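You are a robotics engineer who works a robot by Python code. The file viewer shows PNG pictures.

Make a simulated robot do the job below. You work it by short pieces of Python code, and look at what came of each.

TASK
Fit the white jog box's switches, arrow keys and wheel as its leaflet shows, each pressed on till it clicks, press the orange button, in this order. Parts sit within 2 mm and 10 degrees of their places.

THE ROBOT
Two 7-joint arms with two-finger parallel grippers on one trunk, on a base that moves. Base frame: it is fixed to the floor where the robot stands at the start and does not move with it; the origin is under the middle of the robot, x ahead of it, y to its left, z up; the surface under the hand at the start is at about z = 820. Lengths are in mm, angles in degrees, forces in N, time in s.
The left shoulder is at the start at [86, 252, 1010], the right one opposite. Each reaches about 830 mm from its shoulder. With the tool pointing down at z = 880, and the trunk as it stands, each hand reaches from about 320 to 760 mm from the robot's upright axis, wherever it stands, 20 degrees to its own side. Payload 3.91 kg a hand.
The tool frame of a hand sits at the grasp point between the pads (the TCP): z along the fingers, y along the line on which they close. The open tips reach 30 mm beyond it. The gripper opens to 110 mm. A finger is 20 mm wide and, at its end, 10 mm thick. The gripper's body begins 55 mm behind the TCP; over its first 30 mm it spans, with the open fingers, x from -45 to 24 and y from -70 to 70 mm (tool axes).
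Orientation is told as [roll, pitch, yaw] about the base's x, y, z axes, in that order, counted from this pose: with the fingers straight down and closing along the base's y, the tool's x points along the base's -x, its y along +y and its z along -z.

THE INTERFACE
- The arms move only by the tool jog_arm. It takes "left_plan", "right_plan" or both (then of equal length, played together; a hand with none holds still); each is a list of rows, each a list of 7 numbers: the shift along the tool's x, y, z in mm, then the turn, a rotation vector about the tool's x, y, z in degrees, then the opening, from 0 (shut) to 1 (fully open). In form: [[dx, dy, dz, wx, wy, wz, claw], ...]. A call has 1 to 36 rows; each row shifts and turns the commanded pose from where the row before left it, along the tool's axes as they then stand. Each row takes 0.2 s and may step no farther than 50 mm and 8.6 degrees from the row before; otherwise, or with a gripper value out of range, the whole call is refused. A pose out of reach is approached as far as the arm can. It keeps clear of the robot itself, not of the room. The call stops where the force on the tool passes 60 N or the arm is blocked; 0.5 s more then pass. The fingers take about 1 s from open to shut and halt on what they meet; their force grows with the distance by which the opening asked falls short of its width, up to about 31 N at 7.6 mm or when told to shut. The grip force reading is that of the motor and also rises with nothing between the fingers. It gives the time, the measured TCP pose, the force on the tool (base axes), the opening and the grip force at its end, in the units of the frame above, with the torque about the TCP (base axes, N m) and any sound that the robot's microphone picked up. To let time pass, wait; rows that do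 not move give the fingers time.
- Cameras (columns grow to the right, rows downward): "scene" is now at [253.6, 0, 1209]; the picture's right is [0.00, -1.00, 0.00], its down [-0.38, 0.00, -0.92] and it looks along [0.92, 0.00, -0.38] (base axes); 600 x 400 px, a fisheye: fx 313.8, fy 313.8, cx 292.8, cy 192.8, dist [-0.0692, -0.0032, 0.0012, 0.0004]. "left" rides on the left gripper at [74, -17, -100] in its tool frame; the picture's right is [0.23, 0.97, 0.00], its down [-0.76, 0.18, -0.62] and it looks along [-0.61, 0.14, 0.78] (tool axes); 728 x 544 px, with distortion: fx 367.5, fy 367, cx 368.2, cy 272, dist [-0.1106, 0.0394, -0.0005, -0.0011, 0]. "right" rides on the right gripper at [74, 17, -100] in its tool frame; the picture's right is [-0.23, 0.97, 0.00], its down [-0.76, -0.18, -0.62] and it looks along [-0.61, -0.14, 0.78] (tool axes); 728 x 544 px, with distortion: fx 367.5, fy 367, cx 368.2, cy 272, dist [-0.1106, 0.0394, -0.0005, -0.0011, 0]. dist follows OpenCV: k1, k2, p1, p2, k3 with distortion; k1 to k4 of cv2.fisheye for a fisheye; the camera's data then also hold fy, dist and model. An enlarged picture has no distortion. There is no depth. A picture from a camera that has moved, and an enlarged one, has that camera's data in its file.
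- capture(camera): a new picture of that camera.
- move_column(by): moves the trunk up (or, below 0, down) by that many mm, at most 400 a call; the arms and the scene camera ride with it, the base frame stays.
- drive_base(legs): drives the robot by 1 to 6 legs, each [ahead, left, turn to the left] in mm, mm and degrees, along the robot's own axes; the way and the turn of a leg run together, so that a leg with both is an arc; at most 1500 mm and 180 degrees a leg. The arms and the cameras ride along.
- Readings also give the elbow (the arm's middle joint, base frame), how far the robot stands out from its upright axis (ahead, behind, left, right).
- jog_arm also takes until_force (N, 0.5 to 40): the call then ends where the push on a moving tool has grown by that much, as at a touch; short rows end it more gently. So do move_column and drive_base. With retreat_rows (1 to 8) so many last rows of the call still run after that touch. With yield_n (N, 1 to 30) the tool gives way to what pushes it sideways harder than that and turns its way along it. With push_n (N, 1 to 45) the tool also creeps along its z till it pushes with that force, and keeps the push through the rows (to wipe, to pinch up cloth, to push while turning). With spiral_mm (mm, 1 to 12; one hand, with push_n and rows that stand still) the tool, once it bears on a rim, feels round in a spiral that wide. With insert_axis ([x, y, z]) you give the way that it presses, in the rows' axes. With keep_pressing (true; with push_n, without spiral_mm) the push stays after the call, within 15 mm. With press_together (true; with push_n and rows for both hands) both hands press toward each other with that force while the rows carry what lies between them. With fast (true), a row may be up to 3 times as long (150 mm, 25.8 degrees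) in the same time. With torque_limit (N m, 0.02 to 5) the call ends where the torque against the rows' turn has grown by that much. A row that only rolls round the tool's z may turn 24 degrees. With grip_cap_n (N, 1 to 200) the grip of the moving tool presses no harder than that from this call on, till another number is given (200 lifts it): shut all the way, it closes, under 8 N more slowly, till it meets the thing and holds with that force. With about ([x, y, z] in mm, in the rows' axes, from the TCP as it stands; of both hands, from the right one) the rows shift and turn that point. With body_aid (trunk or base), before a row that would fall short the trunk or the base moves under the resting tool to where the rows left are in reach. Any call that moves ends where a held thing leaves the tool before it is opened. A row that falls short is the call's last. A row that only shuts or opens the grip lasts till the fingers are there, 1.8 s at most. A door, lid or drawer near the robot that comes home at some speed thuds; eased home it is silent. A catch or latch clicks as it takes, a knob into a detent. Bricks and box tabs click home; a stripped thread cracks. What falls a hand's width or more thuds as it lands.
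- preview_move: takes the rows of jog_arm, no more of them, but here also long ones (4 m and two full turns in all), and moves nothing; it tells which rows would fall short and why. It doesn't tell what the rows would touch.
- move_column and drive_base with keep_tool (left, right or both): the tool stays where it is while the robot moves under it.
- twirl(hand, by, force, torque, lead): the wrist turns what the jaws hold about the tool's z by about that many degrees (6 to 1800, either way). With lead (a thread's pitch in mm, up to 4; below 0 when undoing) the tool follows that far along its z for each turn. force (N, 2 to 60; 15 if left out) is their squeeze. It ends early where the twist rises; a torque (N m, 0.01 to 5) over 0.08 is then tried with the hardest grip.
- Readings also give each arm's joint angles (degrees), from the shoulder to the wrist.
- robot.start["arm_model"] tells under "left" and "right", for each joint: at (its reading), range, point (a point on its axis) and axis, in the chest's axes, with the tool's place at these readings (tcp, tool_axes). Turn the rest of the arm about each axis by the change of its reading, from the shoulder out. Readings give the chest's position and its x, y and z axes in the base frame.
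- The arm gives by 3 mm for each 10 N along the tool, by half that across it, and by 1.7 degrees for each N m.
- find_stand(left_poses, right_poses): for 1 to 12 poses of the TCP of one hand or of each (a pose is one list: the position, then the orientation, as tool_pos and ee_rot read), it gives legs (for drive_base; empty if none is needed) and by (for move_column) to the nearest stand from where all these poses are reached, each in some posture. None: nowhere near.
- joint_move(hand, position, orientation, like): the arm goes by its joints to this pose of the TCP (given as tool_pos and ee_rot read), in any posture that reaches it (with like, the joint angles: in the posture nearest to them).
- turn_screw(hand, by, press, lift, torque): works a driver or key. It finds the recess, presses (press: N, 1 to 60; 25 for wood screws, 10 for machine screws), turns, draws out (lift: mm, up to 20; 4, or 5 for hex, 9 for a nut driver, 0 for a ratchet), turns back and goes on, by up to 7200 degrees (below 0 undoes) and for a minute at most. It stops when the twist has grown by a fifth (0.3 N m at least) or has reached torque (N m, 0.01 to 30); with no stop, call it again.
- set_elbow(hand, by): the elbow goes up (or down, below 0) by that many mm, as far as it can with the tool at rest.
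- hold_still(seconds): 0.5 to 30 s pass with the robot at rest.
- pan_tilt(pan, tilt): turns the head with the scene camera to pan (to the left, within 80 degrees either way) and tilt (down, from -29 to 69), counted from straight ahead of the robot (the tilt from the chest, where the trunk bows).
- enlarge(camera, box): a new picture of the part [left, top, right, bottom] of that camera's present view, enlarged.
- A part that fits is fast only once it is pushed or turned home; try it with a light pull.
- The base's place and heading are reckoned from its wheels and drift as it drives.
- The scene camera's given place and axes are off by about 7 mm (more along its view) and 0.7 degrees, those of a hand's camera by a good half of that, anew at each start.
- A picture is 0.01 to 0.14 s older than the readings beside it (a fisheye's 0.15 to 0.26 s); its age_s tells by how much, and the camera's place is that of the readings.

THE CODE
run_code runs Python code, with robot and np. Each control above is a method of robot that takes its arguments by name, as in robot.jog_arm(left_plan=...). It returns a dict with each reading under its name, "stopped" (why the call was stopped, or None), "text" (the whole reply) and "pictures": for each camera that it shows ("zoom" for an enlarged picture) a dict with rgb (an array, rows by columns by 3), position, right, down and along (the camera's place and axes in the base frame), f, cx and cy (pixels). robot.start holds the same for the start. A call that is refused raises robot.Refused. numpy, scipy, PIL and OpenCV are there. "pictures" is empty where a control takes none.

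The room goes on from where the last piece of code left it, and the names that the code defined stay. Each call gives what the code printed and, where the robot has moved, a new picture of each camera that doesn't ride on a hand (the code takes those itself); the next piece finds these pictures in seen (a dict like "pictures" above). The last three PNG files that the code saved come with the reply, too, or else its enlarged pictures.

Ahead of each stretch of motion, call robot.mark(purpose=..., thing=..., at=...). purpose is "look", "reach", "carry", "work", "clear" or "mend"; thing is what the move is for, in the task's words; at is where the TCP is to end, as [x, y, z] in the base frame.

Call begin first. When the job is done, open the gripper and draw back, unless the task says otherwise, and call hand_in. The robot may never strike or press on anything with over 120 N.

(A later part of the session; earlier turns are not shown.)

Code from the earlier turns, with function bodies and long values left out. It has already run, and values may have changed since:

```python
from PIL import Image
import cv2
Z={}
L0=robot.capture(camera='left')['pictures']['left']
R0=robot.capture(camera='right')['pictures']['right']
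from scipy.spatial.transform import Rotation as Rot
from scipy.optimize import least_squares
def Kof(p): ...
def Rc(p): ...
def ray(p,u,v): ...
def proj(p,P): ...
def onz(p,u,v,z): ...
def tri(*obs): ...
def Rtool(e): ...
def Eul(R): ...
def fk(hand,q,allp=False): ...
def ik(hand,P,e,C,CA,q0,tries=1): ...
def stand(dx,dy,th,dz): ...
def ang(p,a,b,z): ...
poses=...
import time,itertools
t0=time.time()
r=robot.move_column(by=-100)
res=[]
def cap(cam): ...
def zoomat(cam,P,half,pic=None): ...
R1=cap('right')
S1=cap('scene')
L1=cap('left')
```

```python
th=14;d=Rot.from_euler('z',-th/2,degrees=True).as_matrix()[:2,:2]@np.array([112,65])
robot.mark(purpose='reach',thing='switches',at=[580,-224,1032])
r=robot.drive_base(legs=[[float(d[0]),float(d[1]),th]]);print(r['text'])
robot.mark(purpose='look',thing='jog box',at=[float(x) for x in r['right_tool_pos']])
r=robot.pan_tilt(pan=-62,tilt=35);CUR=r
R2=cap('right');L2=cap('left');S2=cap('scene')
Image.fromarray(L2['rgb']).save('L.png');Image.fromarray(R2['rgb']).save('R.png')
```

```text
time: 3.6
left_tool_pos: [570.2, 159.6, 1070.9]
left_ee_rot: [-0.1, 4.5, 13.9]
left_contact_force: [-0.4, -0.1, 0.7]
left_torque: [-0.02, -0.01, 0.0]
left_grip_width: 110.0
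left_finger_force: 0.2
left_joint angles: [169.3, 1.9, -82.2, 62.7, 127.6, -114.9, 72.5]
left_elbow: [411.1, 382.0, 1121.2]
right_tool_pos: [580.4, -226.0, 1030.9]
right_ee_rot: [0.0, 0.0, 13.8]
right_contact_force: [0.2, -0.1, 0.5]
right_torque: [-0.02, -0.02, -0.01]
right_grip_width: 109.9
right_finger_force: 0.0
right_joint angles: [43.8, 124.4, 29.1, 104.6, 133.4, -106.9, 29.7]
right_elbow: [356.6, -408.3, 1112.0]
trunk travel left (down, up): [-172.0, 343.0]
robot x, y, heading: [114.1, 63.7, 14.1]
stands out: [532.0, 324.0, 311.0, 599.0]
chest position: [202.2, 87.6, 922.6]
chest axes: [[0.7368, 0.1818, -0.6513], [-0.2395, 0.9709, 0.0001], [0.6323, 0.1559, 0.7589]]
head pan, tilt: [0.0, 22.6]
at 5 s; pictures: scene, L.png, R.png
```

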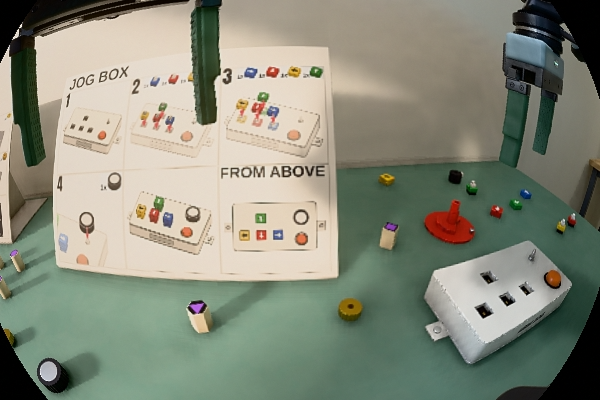

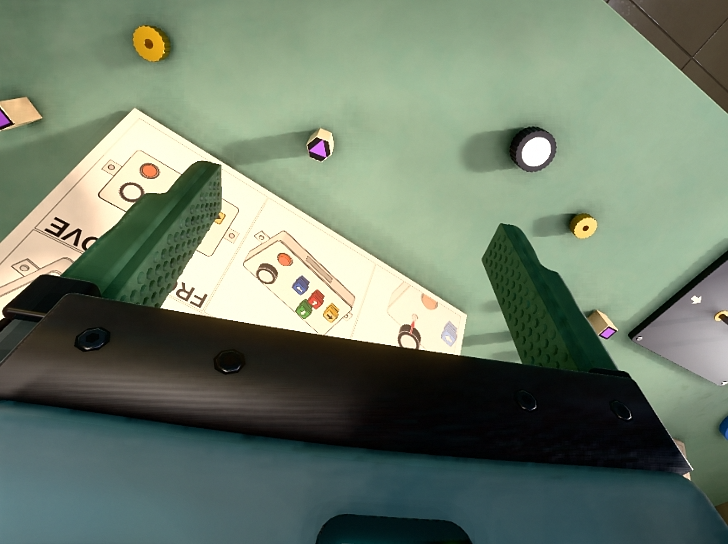

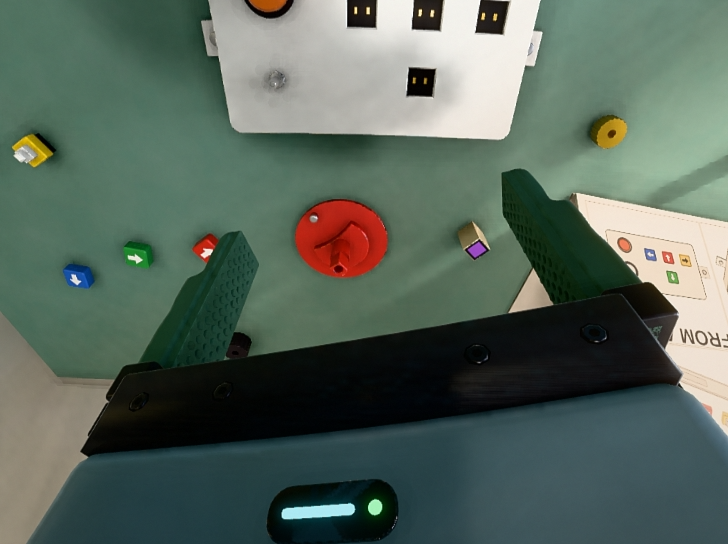

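```python
print(r['text']);print({k:v for k,v in S2.items() if k!='rgb'});print({k:v for k,v in seen['scene'].items() if k!='rgb'})
Image.fromarray(S2['rgb']).save('S.png')
```

```text
time: 4.9
left_tool_pos: [570.7, 160.1, 1070.7]
left_ee_rot: [-0.1, 4.6, 13.9]
left_contact_force: [0.1, 0.7, 0.5]
left_torque: [-0.02, -0.02, 0.01]
left_grip_width: 110.0
left_finger_force: 0.1
left_joint angles: [169.3, 1.9, -82.2, 62.7, 127.6, -114.9, 72.5]
left_elbow: [411.1, 382.0, 1121.2]
right_tool_pos: [580.4, -225.7, 1030.5]
right_ee_rot: [0.0, 0.0, 13.8]
right_contact_force: [-0.1, 0.7, 0.4]
right_torque: [0.0, 0.02, 0.0]
right_grip_width: 109.9
right_finger_force: 0.1
right_joint angles: [43.8, 124.4, 29.1, 104.6, 133.4, -106.9, 29.7]
right_elbow: [355.2, -408.1, 1109.0]
trunk travel left (down, up): [-172.0, 343.0]
robot x, y, heading: [114.3, 63.9, 14.1]
stands out: [532.0, 324.0, 312.0, 598.0]
chest position: [202.7, 88.0, 922.6]
chest axes: [[0.7365, 0.1818, -0.6515], [-0.2396, 0.9709, 0.0], [0.6325, 0.1561, 0.7587]]
head pan, tilt: [-26.9, 27.9]
cut short: leg 1
{'position': array([ 389.5,   88. , 1092.4]), 'right': array([-0.22, -0.97,  0.  ]), 'down': array([-0.46,  0.11, -0.88]), 'along': array([ 0.86, -0.2 , -0.47]), 'f': 313.8, 'cx': 292.8, 'cy': 192.8, 'fy': 313.8, 'dist': array([-0.07, -0.  ,  0.  ,  0.  ]), 'model': 'fisheye', 'age_s': 0.188}
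{'position': array([ 389.5,   88. , 1092.4]), 'right': array([-0.22, -0.97,  0.  ]), 'down': array([-0.46,  0.11, -0.88]), 'along': array([ 0.86, -0.2 , -0.47]), 'f': 313.8, 'cx': 292.8, 'cy': 192.8, 'fy': 313.8, 'dist': array([-0.07, -0.  ,  0.  ,  0.  ]), 'model': 'fisheye', 'age_s': 0.188}
at 5 s; pictures: S.png
```

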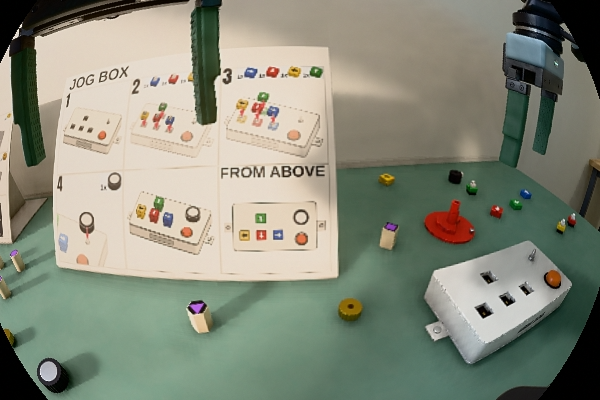

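```python
print(r['stopped'], [k for k in r.keys()])
Z['R2holes']=robot.enlarge(camera='right',box=[335,0,520,138])['pictures']['zoom']
Z['R2shaft']=robot.enlarge(camera='right',box=[200,0,385,138])['pictures']['zoom']
Z['R2keys']=robot.enlarge(camera='right',box=[0,120,240,300])['pictures']['zoom']
```

```text
None ['stopped', 'text', 'time', 'left_tool_pos', 'left_ee_rot', 'left_contact_force', 'left_torque', 'left_grip_width', 'left_finger_force', 'left_joint angles', 'left_elbow', 'right_tool_pos', 'right_ee_rot', 'right_contact_force', 'right_torque', 'right_grip_width', 'right_finger_force', 'right_joint angles', 'right_elbow', 'trunk travel left (down, up)', 'robot x, y, heading', 'stands out', 'chest position', 'chest axes', 'head pan, tilt', 'cut short', 'pictures']
at 5 s; pictures: 039_zoom.png, 040_zoom.png, 041_zoom.png
```

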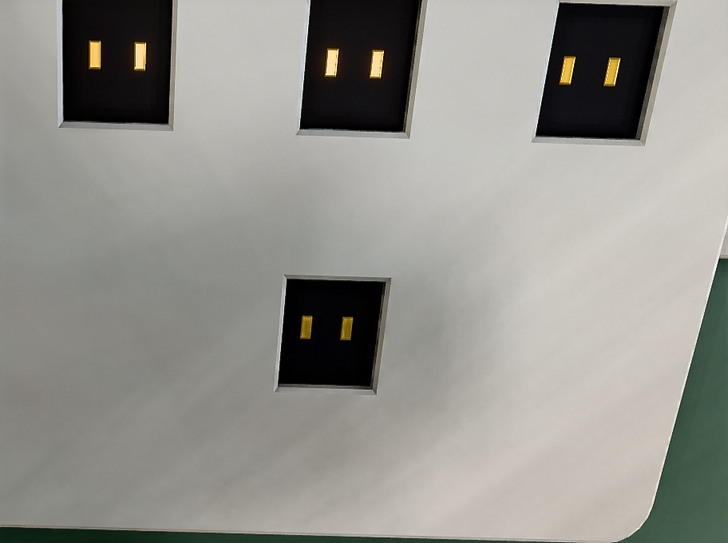

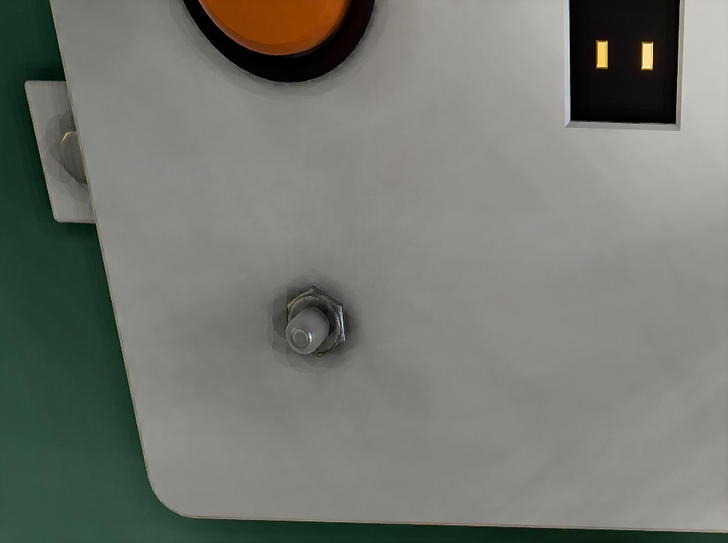

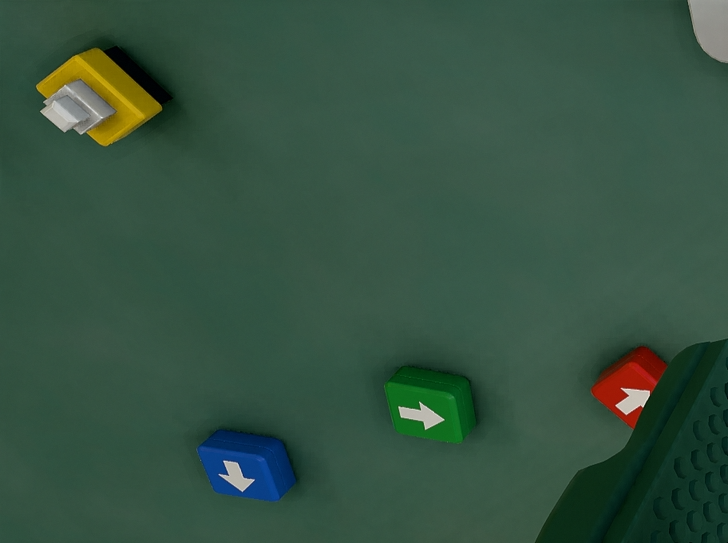

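```python
def show(p,name='v.png',crop=None,s=1,lines=None,pts=None):
    im=p['rgb'].copy();x0=y0=0
    if crop: x0,y0,x1,y1=crop;im=im[y0:y1,x0:x1]
    im=cv2.resize(im,None,fx=s,fy=s,interpolation=cv2.INTER_CUBIC)
    tf=lambda q:(np.array(q)-[x0,y0]+0.5)*s-0.5
    for ln in (lines or []):
        q=tf(proj(p,ln));cv2.polylines(im,[np.round(q*16).astype(np.int32)],False,(255,0,255),1,cv2.LINE_AA,4)
    for P in (pts or []):
        q=tf(proj(p,P)[0]);cv2.drawMarker(im,tuple(int(round(x)) for x in q),(0,255,255),cv2.MARKER_CROSS,9,1)
    Image.fromarray(im).save(name)
def sq(x,y,z,yaw,h):
    c,s=np.cos(np.radians(yaw)),np.sin(np.radians(yaw))
    return np.array([[x+h*(c*i-s*j),y+h*(s*i+c*j),z] for i,j in((1,1),(-1,1),(-1,-1),(1,-1),(1,1))])
# green switch, scene zoom; corner idx 1=(-x,+y) 2=(-x,-y)
ob=[(0,1,280,417),(0,2,351,426),(1,1,277,395),(1,2,362,409),(2,1,279,373),(2,2,366,385),(2,0,270,336),(3,1,301,363),(3,2,347,370),(4,1,302,346),(4,2,349,351),(4,0,296,329),(5,1,314,344),(5,2,342,347),(6,1,315,328),(6,2,343,331),(6,0,310,318)]
def lv(v):
    x,y,yaw,b,a,c,d,z1,z2,z3,z4=v;z0=822
    return [sq(x,y,z0+z,yaw,h) for z,h in((0,b),(z1,a),(z2,a),(z2,c),(z3,c),(z3,d),(z4,d))]
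f=lambda v:np.concatenate([proj(Z['blk'],lv(v)[l][i])[0]-[u,w] for l,i,u,w in ob])
s=least_squares(f,[816,-404,-20,9,11,6,3,8,16,22,27]);print(s.x,np.abs(s.fun).max())
show(Z['blk'],'v.png',(240,290,400,450),4,lv(s.x))
G0=s.x
# blue switch
ob=[(2,(444,216)),(2,(341,286)),(2,(432,391)),(2,(530,324))]
for z in(836,838):
    q=np.array([onz(Z['Bsw1'],*u,z) for _,u in ob]);print(q,np.linalg.norm(q-np.roll(q,1,0),axis=1),np.degrees(np.arctan2(*(q-np.roll(q,1,0))[:,[1,0]].T)))
q=np.array([onz(Z['R2holes'],*u,860) for u in((284,274),(392,278),(377,394),(274,391))]);print('hole outer',q,np.linalg.norm(q-np.roll(q,1,0),axis=1))
q=np.array([onz(Z['R2holes'],*u,858.5) for u in((288,279),(386,282),(372,388),(279,385))]);print('hole inner',q.mean(0),np.linalg.norm(q-np.roll(q,1,0),axis=1))
```

```text
[ 802.12 -394.43  -17.86    9.32   10.65    5.62    3.47    7.33   15.32   21.83   26.9 ] 5.374900003836274
[[ 402.33 -498.88  836.  ]
 [ 408.73 -518.38  836.  ]
 [ 427.55 -512.47  836.  ]
 [ 420.79 -493.37  836.  ]] [19.26 20.53 19.73 20.27] [-163.39  -71.82   17.43  109.5 ]
[[ 401.71 -498.05  838.  ]
 [ 408.08 -517.43  838.  ]
 [ 426.77 -511.56  838.  ]
 [ 420.05 -492.58  838.  ]] [19.13 20.39 19.59 20.13] [-163.39  -71.82   17.43  109.5 ]
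hole outer [[ 545.52 -199.45  860.  ]
 [ 545.94 -179.45  860.  ]
 [ 565.72 -179.73  860.  ]
 [ 565.4  -199.78  860.  ]] [19.89 20.01 19.77 20.06]
hole inner [ 555.76 -189.51  858.5 ] [18.1  18.28 18.15 18.17]
at 5 s; pictures: v.png
```

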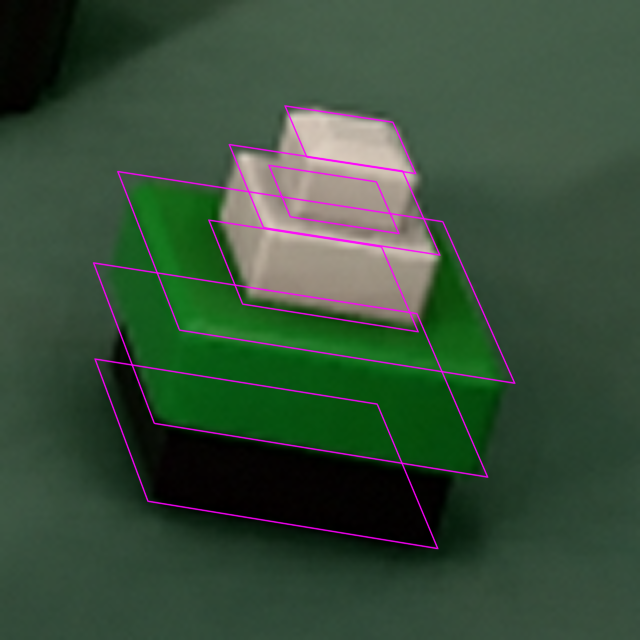

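```python
from scipy.spatial.transform import Slerp
def pose(hand='right'): return np.array(CUR[hand+'_tool_pos'],float),Rtool(CUR[hand+'_ee_rot'])
GRIP={'right':1.0,'left':1.0}
def rows_to(hand,wps,e,op=None,vmax=38,wmax=7.5,rad=35,start=None,turn=(0,1),opn=(0,1),nmin=1):
    P0,R0_=start or pose(hand);pts=[P0]+[np.array(w,float) for w in wps]
    dense=[pts[0]]
    for i in range(1,len(pts)-1):
        a,b,c=pts[i-1],pts[i],pts[i+1];la,lc=np.linalg.norm(b-a),np.linalg.norm(c-b)
        k=min(rad,la*0.5,lc*0.5);p=b+(a-b)/la*k;q=b+(c-b)/lc*k
        dense+=[(1-t)**2*p+2*t*(1-t)*b+t*t*q for t in np.linspace(0,1,12)]
    dense.append(pts[-1]);dense=np.array(dense)
    s=np.r_[0,np.cumsum(np.linalg.norm(np.diff(dense,axis=0),axis=1)+1e-9)]
    R1_=Rtool(e);rv=Rot.from_matrix(R0_.T@R1_).as_rotvec()
    g0=GRIP[hand];g1=g0 if op is None else op
    for n in range(nmin,37):
        w=np.minimum(np.minimum(np.arange(1,n+1),np.arange(n,0,-1))-0.4,2.6);u=np.r_[0,np.cumsum(w)/w.sum()]
        Ps=np.stack([np.interp(u*s[-1],s,dense[:,j]) for j in range(3)],1)
        ut=np.clip((u-turn[0])/(turn[1]-turn[0]),0,1);ug=np.clip((u-opn[0])/(opn[1]-opn[0]),0,1)
        if np.max(np.diff(u))*s[-1]<=vmax and np.max(np.diff(ut))*np.degrees(np.linalg.norm(rv))<=wmax:break
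    Rs=[R0_@Rot.from_rotvec(rv*t).as_matrix() for t in ut];rows=[]
    for i in range(n):
        rows.append([float(x) for x in np.r_[Rs[i].T@(Ps[i+1]-Ps[i]),np.degrees(rv*(ut[i+1]-ut[i])),g0+(g1-g0)*ug[i+1]]])
    return rows
def brief(r,hand='right'):
    print('t',r['time'],'pos',r[hand+'_tool_pos'],'rot',r[hand+'_ee_rot'],'F',r[hand+'_contact_force'],'T',r[hand+'_torque'],'w',r[hand+'_grip_width'],'gf',r[hand+'_finger_force'],'\n  q',r[hand+'_joint angles'],'stopped:',r['stopped'])
    std=set(robot.start.keys())
    for ln in r['text'].split('\n'):
        if ln.split(':')[0] not in std:print('  >>',ln)
def jog(hand,rows,**kw):
    global CUR
    r=robot.jog_arm(**{hand+'_plan':rows},**kw);CUR=r;GRIP[hand]=rows[-1][6];brief(r,hand);return r
def go(hand,wps,e,op=None,jk={},check=True,**kw):
    rows=rows_to(hand,wps,e,op,**kw)
    return jog(hand,rows,**jk)
def prev(hand,wps,e,op=None,**kw):
    rows=rows_to(hand,wps,e,op,**kw);print(len(rows),'rows',robot.preview_move(**{hand+'_plan':rows})['text'])
def mark(p,t,at): robot.mark(purpose=p,thing=t,at=[float(x) for x in at])
prev('right',[[490,-370,1000],[412,-506,915],[412,-506,860]],[0,0,18],0.4)
```

```text
13 rows every row is in reach
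at 5 s; pictures: scene
```

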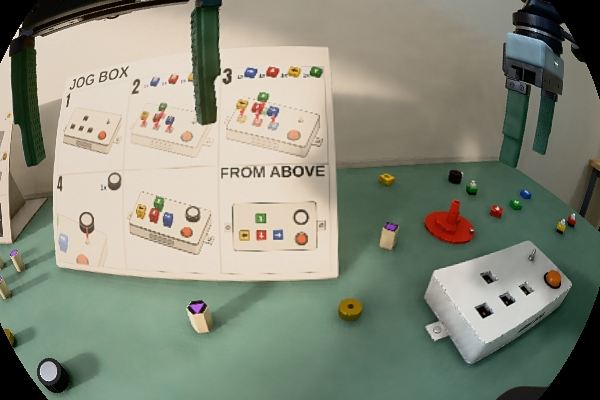

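```python
Z['f110a']=robot.enlarge(camera='right',box=[170,210,292,301])['pictures']['zoom']
Z['f110b']=robot.enlarge(camera='right',box=[470,150,592,241])['pictures']['zoom']
TP={};TP['R2']=pose()
mark('reach','blue switch',[412,-506,915])
go('right',[[492,-335,985]],[0,0,16],0.7)
TP['R3']=pose();R3=cap('right')
show(Z['f110a'],'a.png');show(Z['f110b'],'b.png');show(R3,'R.png')
```

```text
t 6.9 pos [490.3, -336.7, 985.2] rot [-0.2, -0.3, 16.0] F [0.4, 0.1, 0.3] T [-0.02, -0.03, 0.0] w 77.1 gf 0.1 
  q [86.4, 129.9, -17.2, 117.3, 131.3, -104.9, 8.7] stopped: None
  >> right joints allow a turn about the tool's z of: [170.0, -190.0]
at 7 s; pictures: scene, a.png, b.png, R.png
```

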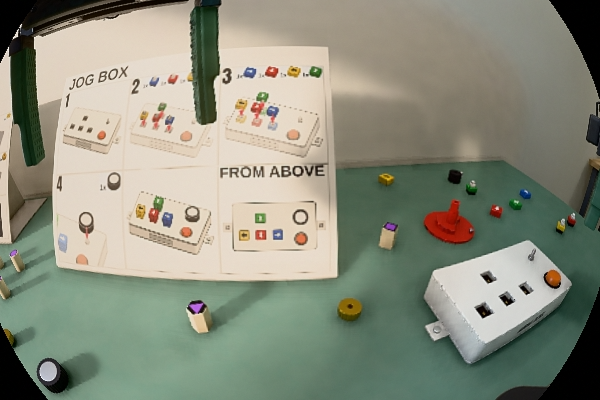

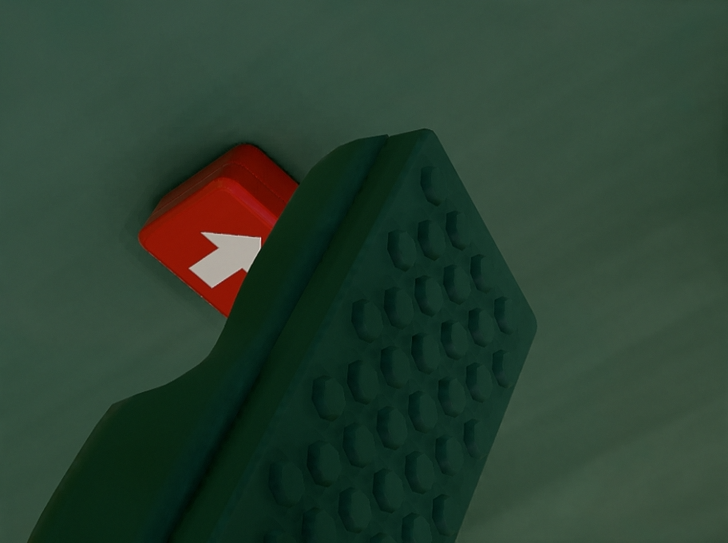

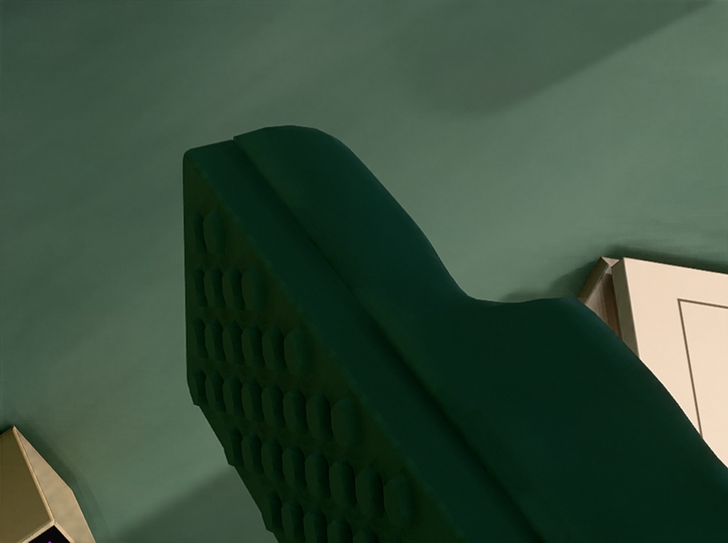

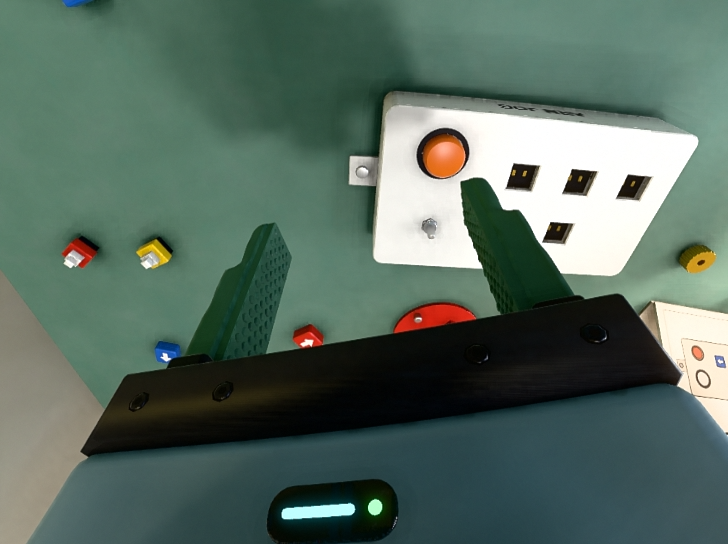

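```python
Z['R3holes']=robot.enlarge(camera='right',box=[495,140,665,267])['pictures']['zoom']
Z['R3sw']=robot.enlarge(camera='right',box=[55,205,185,302])['pictures']['zoom']
Z['R3shaft']=robot.enlarge(camera='right',box=[345,115,515,242])['pictures']['zoom']
```

```text
at 7 s; pictures: 049_zoom.png, 050_zoom.png, 051_zoom.png
```

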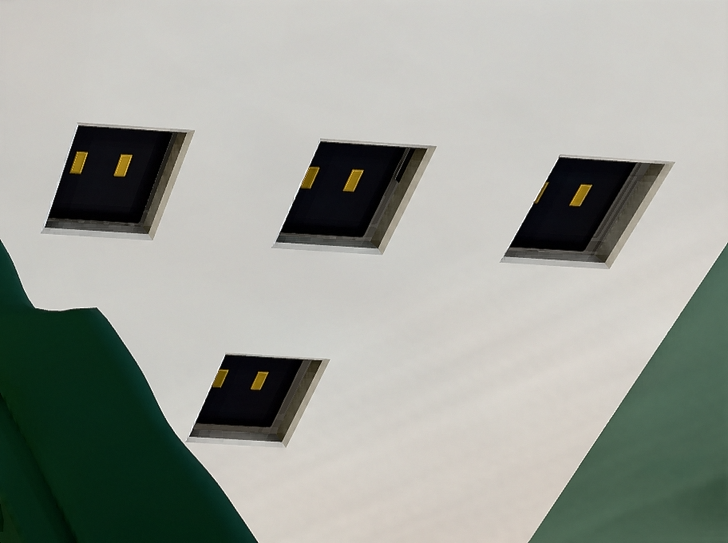

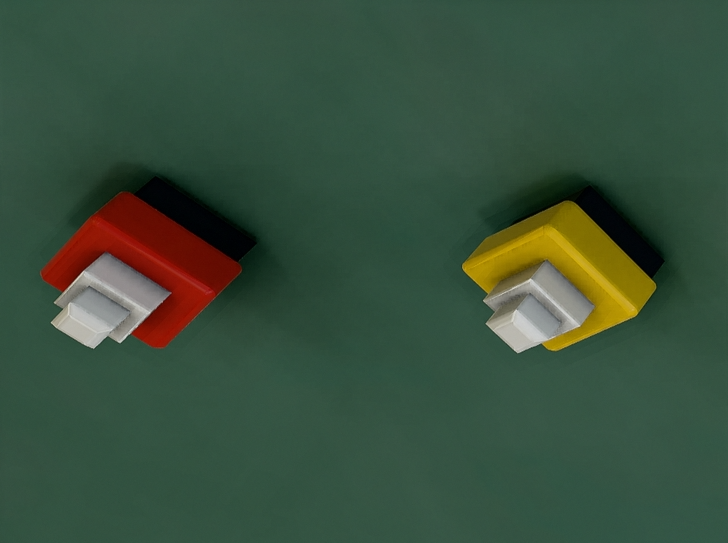

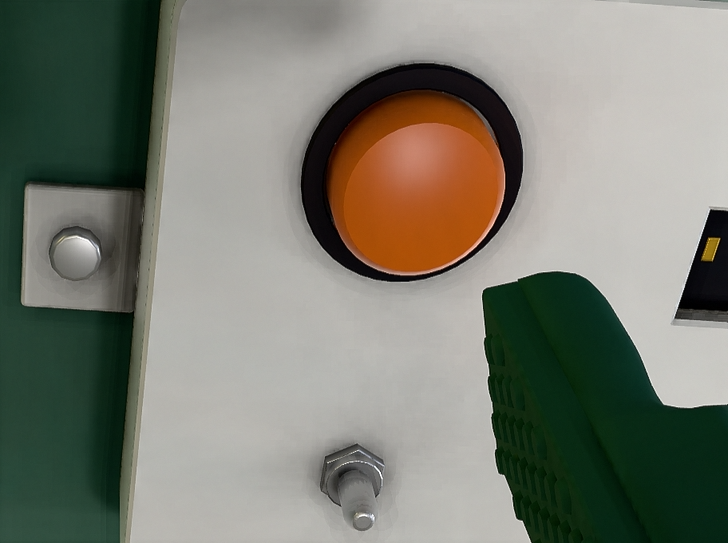

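```python
CAMT={'right':dict(t=np.array([74,17,-100.])),'left':dict(t=np.array([74,-17,-100.]))}
def relcam(p,tp):
    P,R=tp;return R.T@(p['position']-P),R.T@Rc(p)
for k,p in(('R2',R2),('R3',R3)):print(relcam(p,TP[k]))
print(repr(R3['position']),repr(R3['right']),R3['right'].tolist())
HE={'right':np.zeros(6),'left':np.zeros(6)}
def cor(p,he,dv=None):
    q=dict(p);R=Rc(p);pos=p['position']+R@he[3:];R=R@Rot.from_rotvec(np.radians(he[:3])).as_matrix()
    if dv is not None:
        R=Rot.from_rotvec(np.radians(dv[:3])).as_matrix()@R;pos=pos+dv[3:]
    q['position']=pos;q['right'],q['down'],q['along']=R.T;return q
def CR(p):return cor(p,HE['right'])
HO={'Y':(0,1),'R':(0,0),'B':(0,-1),'G':(1,0)}
def hole(b,k):
    x,y,z,yaw,h,pit=b;c,s=np.cos(np.radians(yaw)),np.sin(np.radians(yaw));i,j=HO[k]
    return np.array([x+pit*(c*i-s*j),y+pit*(s*i+c*j),z])
def holec(b,k): return sq(*hole(b,k),b[3],b[4])
# corner idx 0=(+x,+y) 1=(-x,+y) 2=(-x,-y) 3=(+x,-y)
HOB=[('R2','R2holes',k,i,u,v) for k,i,u,v in[('G',2,284,274),('G',1,392,278),('G',0,377,394),('G',3,274,391),('B',3,58,127),('B',0,173,130),('R',3,296,135),('R',0,410,138),('Y',3,532,142),('Y',0,644,145)]]
HOB+=[('R3','R3holes',k,i,u,v) for k,i,u,v in[('B',2,78,123),('B',1,195,130),('B',0,153,239),('B',3,41,233),('R',2,320,139),('R',1,437,146),('R',0,382,254),('R',3,271,248),('Y',2,560,155),('Y',1,675,162),('Y',0,609,268),('Y',3,499,262),('G',2,225,353),('G',1,330,359),('G',0,286,447),('G',3,186,442)]]
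FOB=[('R2','f110a',1,-1,110,430,128),('R2','f110a',-1,-1,110,537,323),('R2','f110b',1,1,110,185,152),('R2','f110b',-1,1,110,189,392),('R3','R3shaft',1,1,77.1,484,290)]
POB=[] # free points: (view,pic,name,u,v)
POB+=[('R2','R2shaft','shaft',300,338),('R3','R3shaft','shaft',363,521),('R2','R2keys','ysw',57,114),('R3','R3sw','ysw',516,329)]
PT0={'shaft':[555,-290,877],'ysw':[605,-515,850]}
def ba(verbose=True):
    global BOX,PTS,FING,DV
    views=sorted({o[0] for o in HOB+POB});names=sorted({o[2] for o in POB})
    def un(v):
        return v[:6],v[6:12],v[12:15],{n:v[15+3*i:18+3*i] for i,n in enumerate(names)},{n:v[15+3*len(names)+6*i:21+3*len(names)+6*i] for i,n in enumerate(views)}
    def f(v):
        he,b,fg,pts,dv=un(v);r=[];cc={}
        def cam(vw,pc):
            if (vw,pc) not in cc:cc[vw,pc]=cor(Z[pc],he,dv[vw])
            return cc[vw,pc]
        for vw,pc,k,i,u,w in HOB:r+=list((proj(cam(vw,pc),holec(b,k)[i])[0]-[u,w])/1.2)
        for vw,pc,n,u,w in POB:r+=list((proj(cam(vw,pc),pts[n])[0]-[u,w])/2)
        for vw,pc,sx,sy,wd,u,w in FOB:
            P,R=TP[vw];r+=list((proj(cor(Z[pc],he),P+R@[sx*fg[0],sy*(wd/2+fg[1]),fg[2]])[0]-[u,w])/3)
        r+=list(he[:3]/0.4)+list(he[3:]/3)+list((fg-[10,0,30])/[0.7,0.7,0.3])
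        for n in views:r+=list(dv[n][:3]/0.06)+list(dv[n][3:]/0.25)
        return np.array(r)
    v0=np.r_[HE['right'],[514,-190,860,-1,10,42],[10,0,30],np.concatenate([PT0[n] for n in names]),np.zeros(6*len(views))]
    s=least_squares(f,v0);he,BOX,FING,PTS,DV=un(s.x);HE['right']=he
    sd=np.sqrt(np.diag(np.linalg.inv(s.jac.T@s.jac)))
    if verbose:
        print('he',he,'sd',sd[:6]);print('box',BOX,'sd',sd[6:12]);print('fing',FING);print(PTS);print(DV);print('rms',np.sqrt(np.mean(s.fun**2)),np.abs(s.fun).max(),np.argmax(np.abs(s.fun)))
ba()
```

```text
(array([  73.66,   17.47, -101.  ]), array([[-0.23, -0.76, -0.61],
       [ 0.97, -0.18, -0.14],
       [ 0.  , -0.63,  0.78]]))
(array([  71.95,   18.25, -100.84]), array([[-0.23, -0.76, -0.61],
       [ 0.97, -0.18, -0.14],
       [-0.  , -0.62,  0.78]]))
array([ 415.5, -338.8, 1085.6]) array([-0.05,  1.  , -0.  ]) [-0.0506, 0.9987, -0.0011]
he [ 0.16 -0.31  0.33 -0.46 -1.17 -6.28] sd [0.18 0.17 0.09 0.53 0.58 1.45]
box [ 509.14 -189.35  861.33   -1.31   10.07   41.72] sd [0.92 0.5  1.56 0.14 0.05 0.16]
fing [ 9.6   0.84 30.04]
{'shaft': array([ 548.66, -289.72,  876.65]), 'ysw': array([ 603.87, -522.42,  849.28])}
{'R2': array([ 0.01,  0.01, -0.  , -0.03,  0.01,  0.04]), 'R3': array([-0.02, -0.01, -0.  ,  0.03, -0.01, -0.04])}
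rms 0.6904507539548878 3.4932328479613566 68
at 7 s; pictures: none, as the robot has not moved
```

```python
rr=robot.capture(camera='right');print(rr.keys());print(rr['text']);print(rr['pictures']['right']['position'])
rr=robot.preview_move(right_plan=[[0,0,0,0,0,0,0.7]]);print(rr.keys());print(rr['text'])
print(Z['R3holes']['position'],Z['R2holes']['position'],R2['position'],Z['f110a']['position'])
for p in (R0,R1):print(p['position'])
```

```text
dict_keys(['stopped', 'text', 'taken', 'pictures'])
taken
[ 415.5 -338.8 1085.6]
dict_keys(['stopped', 'text', 'every row is in reach', 'pictures'])
every row is in reach
[ 415.5 -338.8 1085.6] [ 504.7 -226.3 1131.5] [ 504.7 -226.3 1131.5] [ 504.7 -226.3 1131.5]
[ 312.2 -378.5 1231.6]
[ 311.7 -377.  1131.8]
at 7 s; pictures: scene
```

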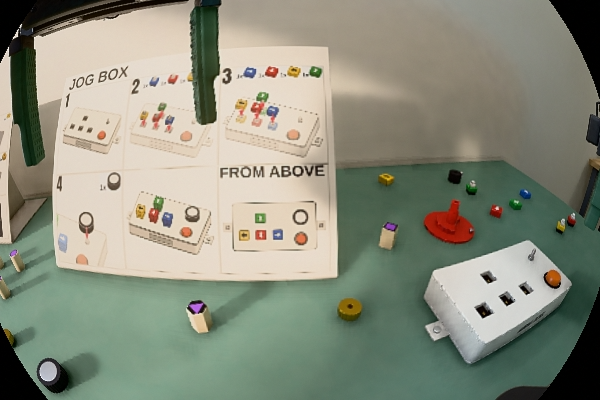

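```python
MS={'right':[Rtool(e).T@Rc(p) for e,p in(([0,-0.1,0],R0),([-0.1,-0.2,0],R1),([0,0,13.8],R2),([-0.2,-0.3,16],R3))],
    'left':[Rtool(e).T@Rc(p) for e,p in(([0.1,-0.1,0],L0),([-0.1,4.4,0],L1),([-0.1,4.6,13.9],L2))]}
for h in MS:
    m=Rot.from_matrix(MS[h]).mean();CAMT[h]['R']=m.as_matrix();print(m.as_matrix().T.round(4).tolist(),[np.degrees((m.inv()*Rot.from_matrix(x)).as_rotvec()) for x in MS[h]])
def tcp(p,hand='right'):
    R=Rc(p)@CAMT[hand]['R'].T;return p['position']-R@CAMT[hand]['t'],R
def pose(hand='right'): return tcp(cap(hand),hand)
TP['R2']=tcp(R2);TP['R3']=tcp(R3);print(TP['R2'][0],Eul(TP['R2'][1]),TP['R3'][0],Eul(TP['R3'][1]))
ba()
q=np.array([onz(CR(Z['Bsw1']),*u,837) for u in((444,216),(341,286),(432,391),(530,324))]);print(q.mean(0))
go('right',[[412,-505,915]],[0,0,18],0.4)
R4=cap('right');TP['R4']=tcp(R4);print(TP['R4'][0],Eul(TP['R4'][1]))
Z['R4']=zoomat('right',[412,-505,835],90,R4);show(Z['R4'],'a.png');show(R4,'R.png')
```

```text
[[-0.2273, 0.9738, -0.0003], [-0.7611, -0.1778, -0.6238], [-0.6076, -0.1415, 0.7816]] [array([ 0.15, -0.02, -0.1 ]), array([-0.03,  0.04,  0.12]), array([-0.09, -0.07, -0.01]), array([-0.04,  0.06, -0.  ])]
[[0.2272, 0.9739, -0.0001], [-0.7617, 0.1776, -0.6231], [-0.6068, 0.1416, 0.7821]] [array([-0.04, -0.07, -0.02]), array([0.1 , 0.03, 0.06]), array([-0.06,  0.04, -0.05])]
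[ 580.78 -225.31 1031.62] [-0.08 -0.07 13.76] [ 491.97 -334.81  986.1 ] [-0.17 -0.34 16.04]
he [ 0.13 -0.42  0.41  0.27 -0.44 -4.45] sd [0.18 0.17 0.09 0.52 0.57 1.46]
box [ 511.17 -188.87  860.41   -1.42   10.07   41.7 ] sd [0.93 0.5  1.56 0.14 0.05 0.16]
fing [ 9.6  -0.1  30.03]
{'shaft': array([ 550.45, -289.28,  875.8 ]), 'ysw': array([ 605.1 , -521.95,  848.7 ])}
{'R2': array([ 0.  , -0.  , -0.  ,  0.01, -0.02,  0.03]), 'R3': array([-0.01,  0.  ,  0.  , -0.01,  0.02, -0.03])}
rms 0.40705842224548794 1.4825010552444136 75
[ 410.52 -506.92  837.  ]
t 9.1 pos [411.4, -506.2, 914.0] rot [0.2, 0.3, 17.8] F [0.5, 0.0, 0.2] T [0.01, -0.01, -0.01] w 44.1 gf 0.1 
  q [111.7, 137.8, -53.1, 108.2, 111.7, -107.7, -25.7] stopped: None
  >> right joints allow a turn about the tool's z of: [200.0, -150.0]
[ 412.95 -504.05  915.78] [ 0.23  0.35 17.73]
at 9 s; pictures: scene, a.png, R.png
```

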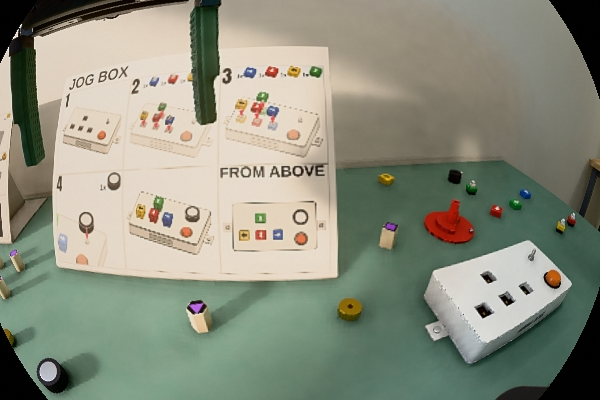

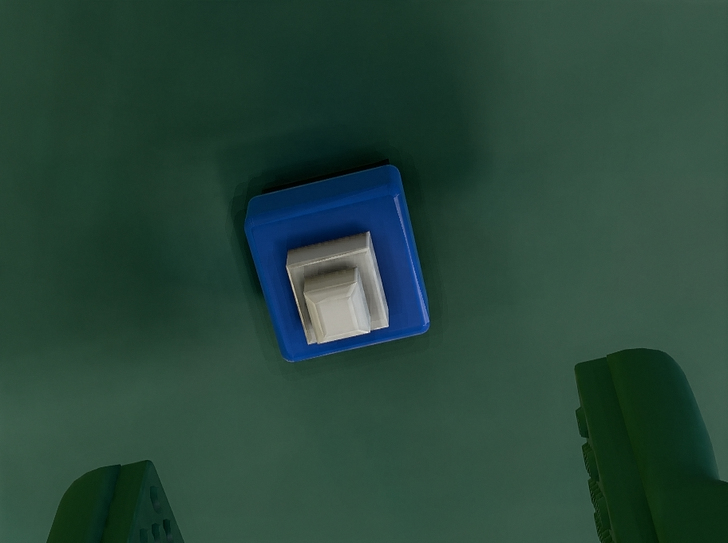

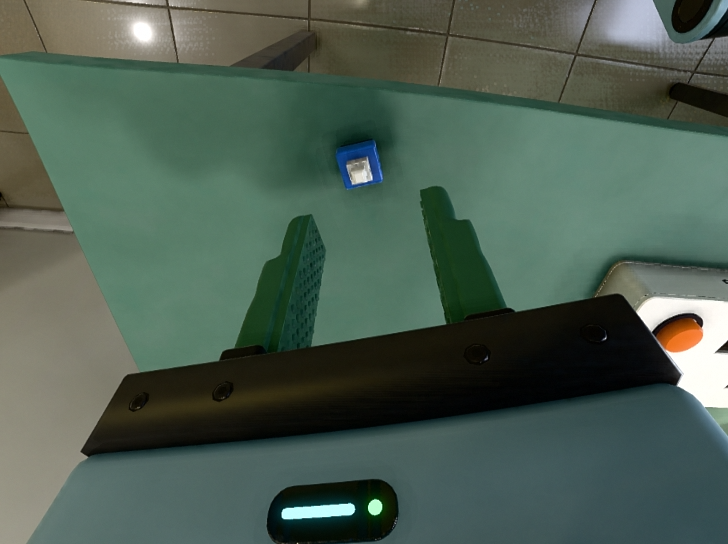

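```python
r=robot.hold_still(seconds=0.5);brief(r);CUR=r
P,R=pose();print(P,Eul(R))
c=np.array(r['chest position']);ca=np.array(r['chest axes']).T;p,R_=fk('right',r['right_joint angles']);print('fk',c+ca@p,Eul(ca@R_))
Z['R4b']=zoomat('right',[412,-505,835],60,R4)
show(Z['R4b'],'a.png',(180,100,560,440),2)
show(Z['R3sw'],'b.png',(20,160,280,370),3)
show(Z['R3sw'],'c.png',(440,160,700,370),3)
```

```text
t 9.6 pos [411.5, -506.1, 914.0] rot [0.2, 0.3, 17.8] F [-0.1, -0.6, 0.3] T [0.03, 0.01, -0.03] w 44.1 gf 0.1 
  q [111.7, 137.8, -53.1, 108.2, 111.7, -107.7, -25.7] stopped: None
  >> left_mean force: [-0.23, 0.17, 0.62]
  >> right_mean force: [0.11, 0.12, -0.01]
[ 413.08 -503.84  915.8 ] [ 0.24  0.33 17.73]
fk [ 412.08 -504.88  913.54] [ 0.23  0.27 17.89]
at 10 s; pictures: scene, a.png, b.png, c.png
```

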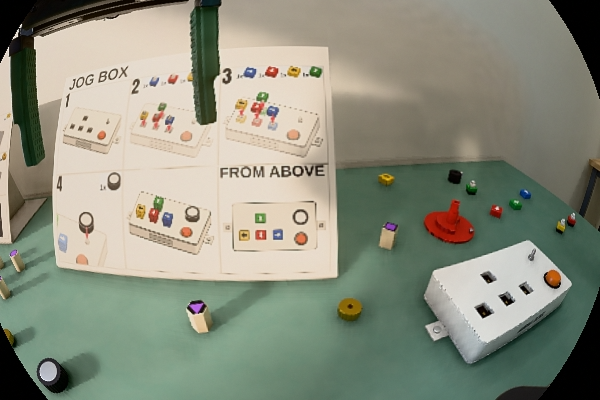

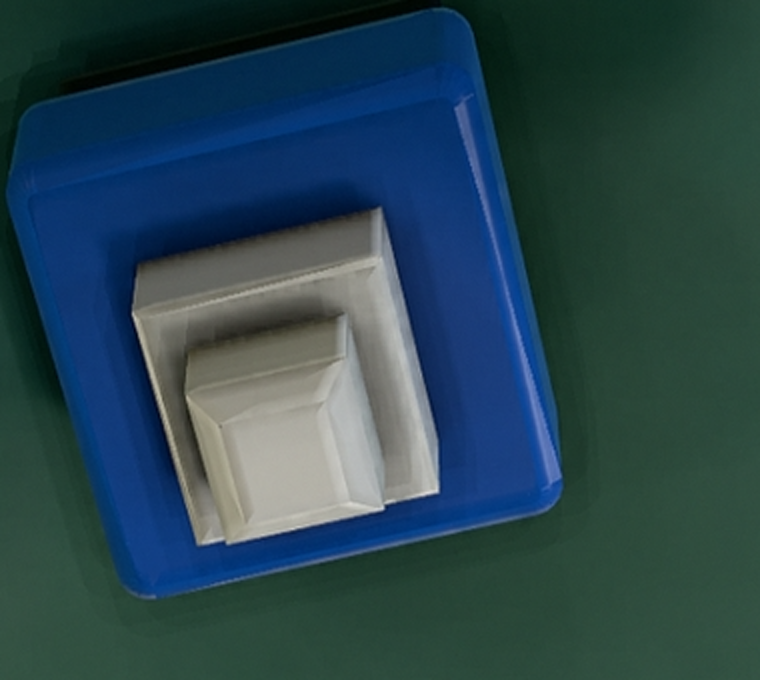

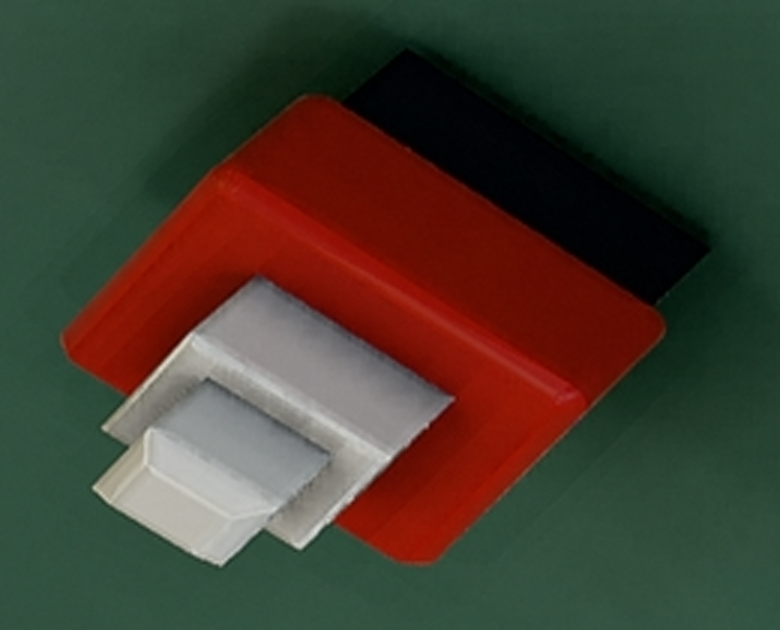

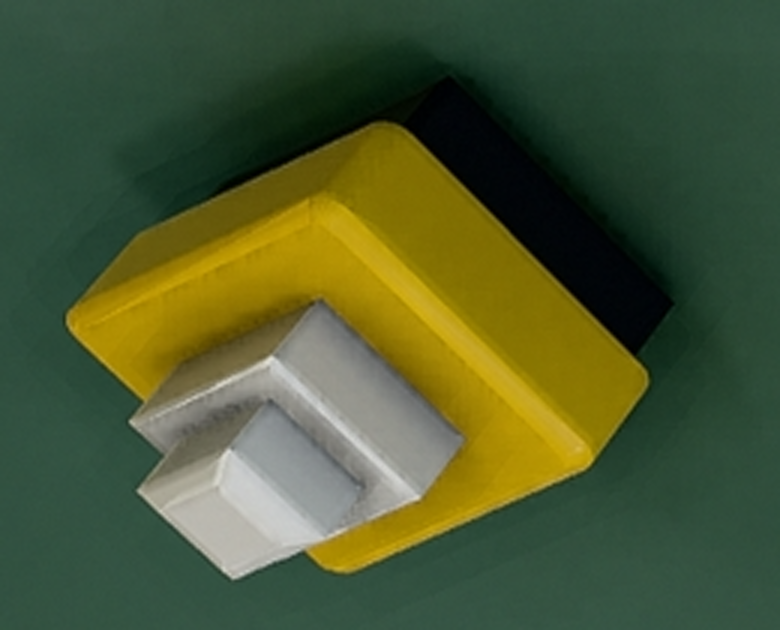

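```python
def unc(pts,x0,y0,s): return [tuple(q[:-2])+((q[-2]+0.5)/s-0.5+x0,(q[-1]+0.5)/s-0.5+y0) for q in pts]
# parameter store: name -> [value, prior mean, prior sd]
PAR={}
def addp(n,v,sd=None): v=np.array(v,float).ravel();PAR[n]=[v.copy(),v.copy(),None if sd is None else np.ones(len(v))*sd]
OBS=[]  # (view,pic,func(params)->xyz,u,v,sigma,tag)
VH={}
def addview(vw,pic,reading=None,hand='right',sd=0.6):
    TP[vw]=tcp(pic,hand);VH[vw]=hand;d=np.zeros(3)
    if reading is not None:d=0.5*(np.array(reading)-TP[vw][0])
    addp('dv'+vw,np.r_[0,0,0,d],[0.08]*3+[sd]*3)
def V(n):return PAR[n][0]
def camof(vw,pc,p=None):
    g=(lambda n:p[n]) if p else V
    return cor(Z[pc],g('he'+VH[vw]),g('dv'+vw))
def toolof(vw,p=None):
    dv=p['dv'+vw] if p else V('dv'+vw);P,R=TP[vw];Rd=Rot.from_rotvec(np.radians(dv[:3])).as_matrix()
    c=P+R@CAMT[VH[vw]]['t'];return c+dv[3:]+Rd@(P-c),Rd@R
def swlev(p):
    b,c,d,e,z2,z3,z4,z5=p['sw'];return {0:(b,0),3:(c,z2),4:(c,z3),5:(d,z3),6:(d,z4),7:(e,z5)}
def swpt(name,l,i):
    def f(p):
        h,z=swlev(p)[l];x,y,yaw=p[name];return sq(x,y,p['tz'][0]+z,yaw,h)[i]
    return f
def obs(vw,pc,fn,u,v,sg=1.2,tag=''):OBS.append((vw,pc,fn,u,v,sg,tag))
def holept(k,i):return lambda p:holec(p['box'],k)[i]
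def fingpt(vw,sx,sy,wd):
    def f(p):
        P,R=toolof(vw,p);fg=p['fing'];return P+R@[sx*fg[0],sy*(wd/2+fg[1]),fg[2]]
    return f
def solve(free=None,sel=None,verbose=True,top=4):
    ob=[o for o in OBS if sel is None or sel(o)]
    free=free or list(PAR);sz=[len(PAR[n][0]) for n in free];off=np.r_[0,np.cumsum(sz)]
    base={n:PAR[n][0] for n in PAR}
    groups={}
    for j,o in enumerate(ob):groups.setdefault(o[:2],[]).append(j)
    uv=np.array([o[3:5] for o in ob],float);sg=np.array([o[5] for o in ob])[:,None]
    def f(v):
        p=dict(base);p.update({n:v[off[i]:off[i+1]] for i,n in enumerate(free)});out=np.zeros((len(ob),2))
        for (vw,pc),js in groups.items():out[js]=proj(camof(vw,pc,p),np.array([ob[j][2](p) for j in js]))
        return np.concatenate([((out-uv)/sg).ravel()]+[(p[n]-PAR[n][1])/PAR[n][2] for n in free if PAR[n][2] is not None])
    s=least_squares(f,np.concatenate([PAR[n][0] for n in free]),loss='soft_l1',f_scale=2,x_scale='jac',max_nfev=40)
    sd=np.sqrt(np.abs(np.diag(np.linalg.pinv(s.jac.T@s.jac))))
    for i,n in enumerate(free):
        PAR[n][0]=s.x[off[i]:off[i+1]].copy()
        if verbose is True or (verbose and n in verbose):print(n,PAR[n][0],'sd',sd[off[i]:off[i+1]])
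    e=np.linalg.norm(s.fun[:2*len(ob)].reshape(-1,2),axis=1);print('rms',np.sqrt(np.mean(e**2)).round(2),[(ob[j][1],ob[j][6],round(e[j],1)) for j in np.argsort(-e)[:top]])
    for h in HE:
        if 'he'+h in PAR:HE[h]=V('he'+h)
addp('heright',np.zeros(6),[0.4]*3+[3]*3);addp('box',BOX);addp('fing',[10,0,30],[0.7,0.7,0.3]);addp('tz',[822])
addp('sw',[8.8,5.5,3.5,2.3,15,21,25,27]);addp('Bsw',[411,-506,18]);addp('Ysw',[605,-520,30]);addp('Rsw',[606,-590,-20]);addp('shaft',[550,-289,876])
addview('R2',R2,[580.4,-225.7,1030.5]);addview('R3',R3,[490.3,-336.7,985.2]);addview('R4',R4,[411.4,-506.2,914.0])
for vw,pc,k,i,u,v in HOB:obs(vw,pc,holept(k,i),u,v,1.2,k+str(i))
for vw,pc,sx,sy,wd,u,v in FOB+[('R4','R4',1,-1,44.1,151,460),('R4','R4',1,1,44.1,576,364)]:obs(vw,pc,fingpt(vw,sx,sy,wd),u,v,3,'fing')
obs('R2','R2shaft',lambda p:p['shaft'],300,338,2,'shaft');obs('R3','R3shaft',lambda p:p['shaft'],363,521,2,'shaft')
# picture: right=+y, down=+x ; corners 2=top-left 1=top-right 0=bottom-right 3=bottom-left
for l,i,u,v in unc([(3,2,139,264),(3,1,381,208),(4,2,133,314),(4,1,379,258),(4,0,439,493),(4,3,197,545),(5,2,189,352),(5,1,344,316),(6,2,187,393),(6,1,346,359),(6,0,383,510),(6,3,226,544),(7,2,221,427),(7,1,322,405)],180,100,2):obs('R4','R4b',swpt('Bsw',l,i),u,v,1.2,'B%d%d'%(l,i))
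for l,i,u,v in unc([(0,2,409,49),(0,1,711,248),(3,2,261,277),(3,1,455,399),(4,2,193,335),(4,1,391,455),(4,3,103,430),(4,0,299,550),(5,2,208,378),(5,1,331,454),(6,2,153,428),(6,1,280,505),(6,3,93,488),(6,0,220,566),(7,2,147,469),(7,1,233,519)],20,160,3):obs('R3','R3sw',swpt('Rsw',l,i),u,v,1.0,'R%d%d'%(l,i))
for l,i,u,v in unc([(0,1,451,75),(0,0,674,304),(3,1,320,298),(3,0,465,438),(4,1,272,357),(4,0,418,497),(4,2,129,423),(5,1,271,399),(5,0,363,487),(6,1,231,448),(6,0,325,537),(6,2,138,490),(6,3,233,580),(7,1,218,485)],440,160,3):obs('R3','R3sw',swpt('Ysw',l,i),u,v,1.0,'Y%d%d'%(l,i))
obs('R2','R2keys',lambda p:np.r_[p['Ysw'][:2],p['tz'][0]+p['sw'][7]],57,114,2,'ytop')
t0=time.time();solve();print(time.time()-t0)
```

```text
heright [ 0.15 -0.5   0.42  0.53 -0.1  -6.56] sd [0.17 0.16 0.1  0.49 0.52 1.08]
box [ 509.81 -189.17  860.61   -1.49   10.11   41.87] sd [0.94 0.78 1.9  0.15 0.07 0.26]
fing [ 9.72  0.67 30.03] sd [0.13 0.34 0.3 ]
tz [822.89] sd [2.44]
sw [ 8.86  5.39  3.4   2.2  15.81 21.57 26.42 27.72] sd [0.11 0.06 0.04 0.06 0.21 0.23 0.27 0.29]
Bsw [ 407.25 -510.6    17.09] sd [1.21 0.66 0.32]
Ysw [ 603.78 -523.3    26.92] sd [1.71 2.02 0.5 ]
Rsw [ 605.62 -595.34  -50.33] sd [1.78 2.68 0.46]
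shaft [ 549.13 -290.05  876.15] sd [1.06 0.58 1.91]
dvR2 [-0.04 -0.   -0.   -0.3  -0.29 -0.21] sd [0.07 0.08 0.07 0.53 0.55 0.54]
dvR3 [ 0.02  0.01 -0.   -0.73 -0.85 -0.73] sd [0.07 0.07 0.07 0.53 0.55 0.5 ]
dvR4 [ 0.   -0.   -0.   -0.77 -1.07 -0.95] sd [0.08 0.08 0.08 0.6  0.6  0.57]
rms 0.65 [('R3sw', 'R51', np.float64(1.7)), ('R3sw', 'R41', np.float64(1.6)), ('R4b', 'B52', np.float64(1.4)), ('R3sw', 'R52', np.float64(1.2))]
3.0714735984802246
at 10 s; pictures: none, as the robot has not moved
```

```python
x,y,yaw=V('Bsw');tz=V('tz')[0]
mark('reach','blue switch',[x,y,tz+39.5])
go('right',[[x,y,tz+75],[x,y,tz+39.5]],[0,0,yaw],0.3,start=toolof('R4'),vmax=18)
def view(vw,hand='right'):
    p=cap(hand);Z[vw+'full']=p;addview(vw,p,CUR[hand+'_tool_pos'],hand);return p
R5=view('R5');print(toolof('R5')[0],Eul(toolof('R5')[1]))
Z['R5']=robot.enlarge(camera='right',box=[285,165,455,292])['pictures']['zoom']
def swlines(name):
    p={n:V(n) for n in PAR};x,y,yaw=p[name]
    return [sq(x,y,p['tz'][0]+z,yaw,h) for l,(h,z) in swlev(p).items() if l in(0,4,6)]
show(camof('R5','R5'),'a.png',lines=swlines('Bsw'));show(Z['R5'],'b.png',(180,100,560,440),2)
```

```text
t 11.5 pos [407.2, -511.8, 867.7] rot [-1.1, -0.5, 17.1] F [1.0, -3.0, 18.7] T [-0.4, -0.13, 0.02] w 33.3 gf 1.6 
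  q [115.7, 140.0, -62.0, 112.5, 107.1, -101.1, -26.3] stopped: None
  >> right joints allow a turn about the tool's z of: [200.0, -150.0]
[ 408.34 -511.81  868.43] [-1.08 -0.48 17.11]
at 12 s; pictures: scene, a.png, b.png
```

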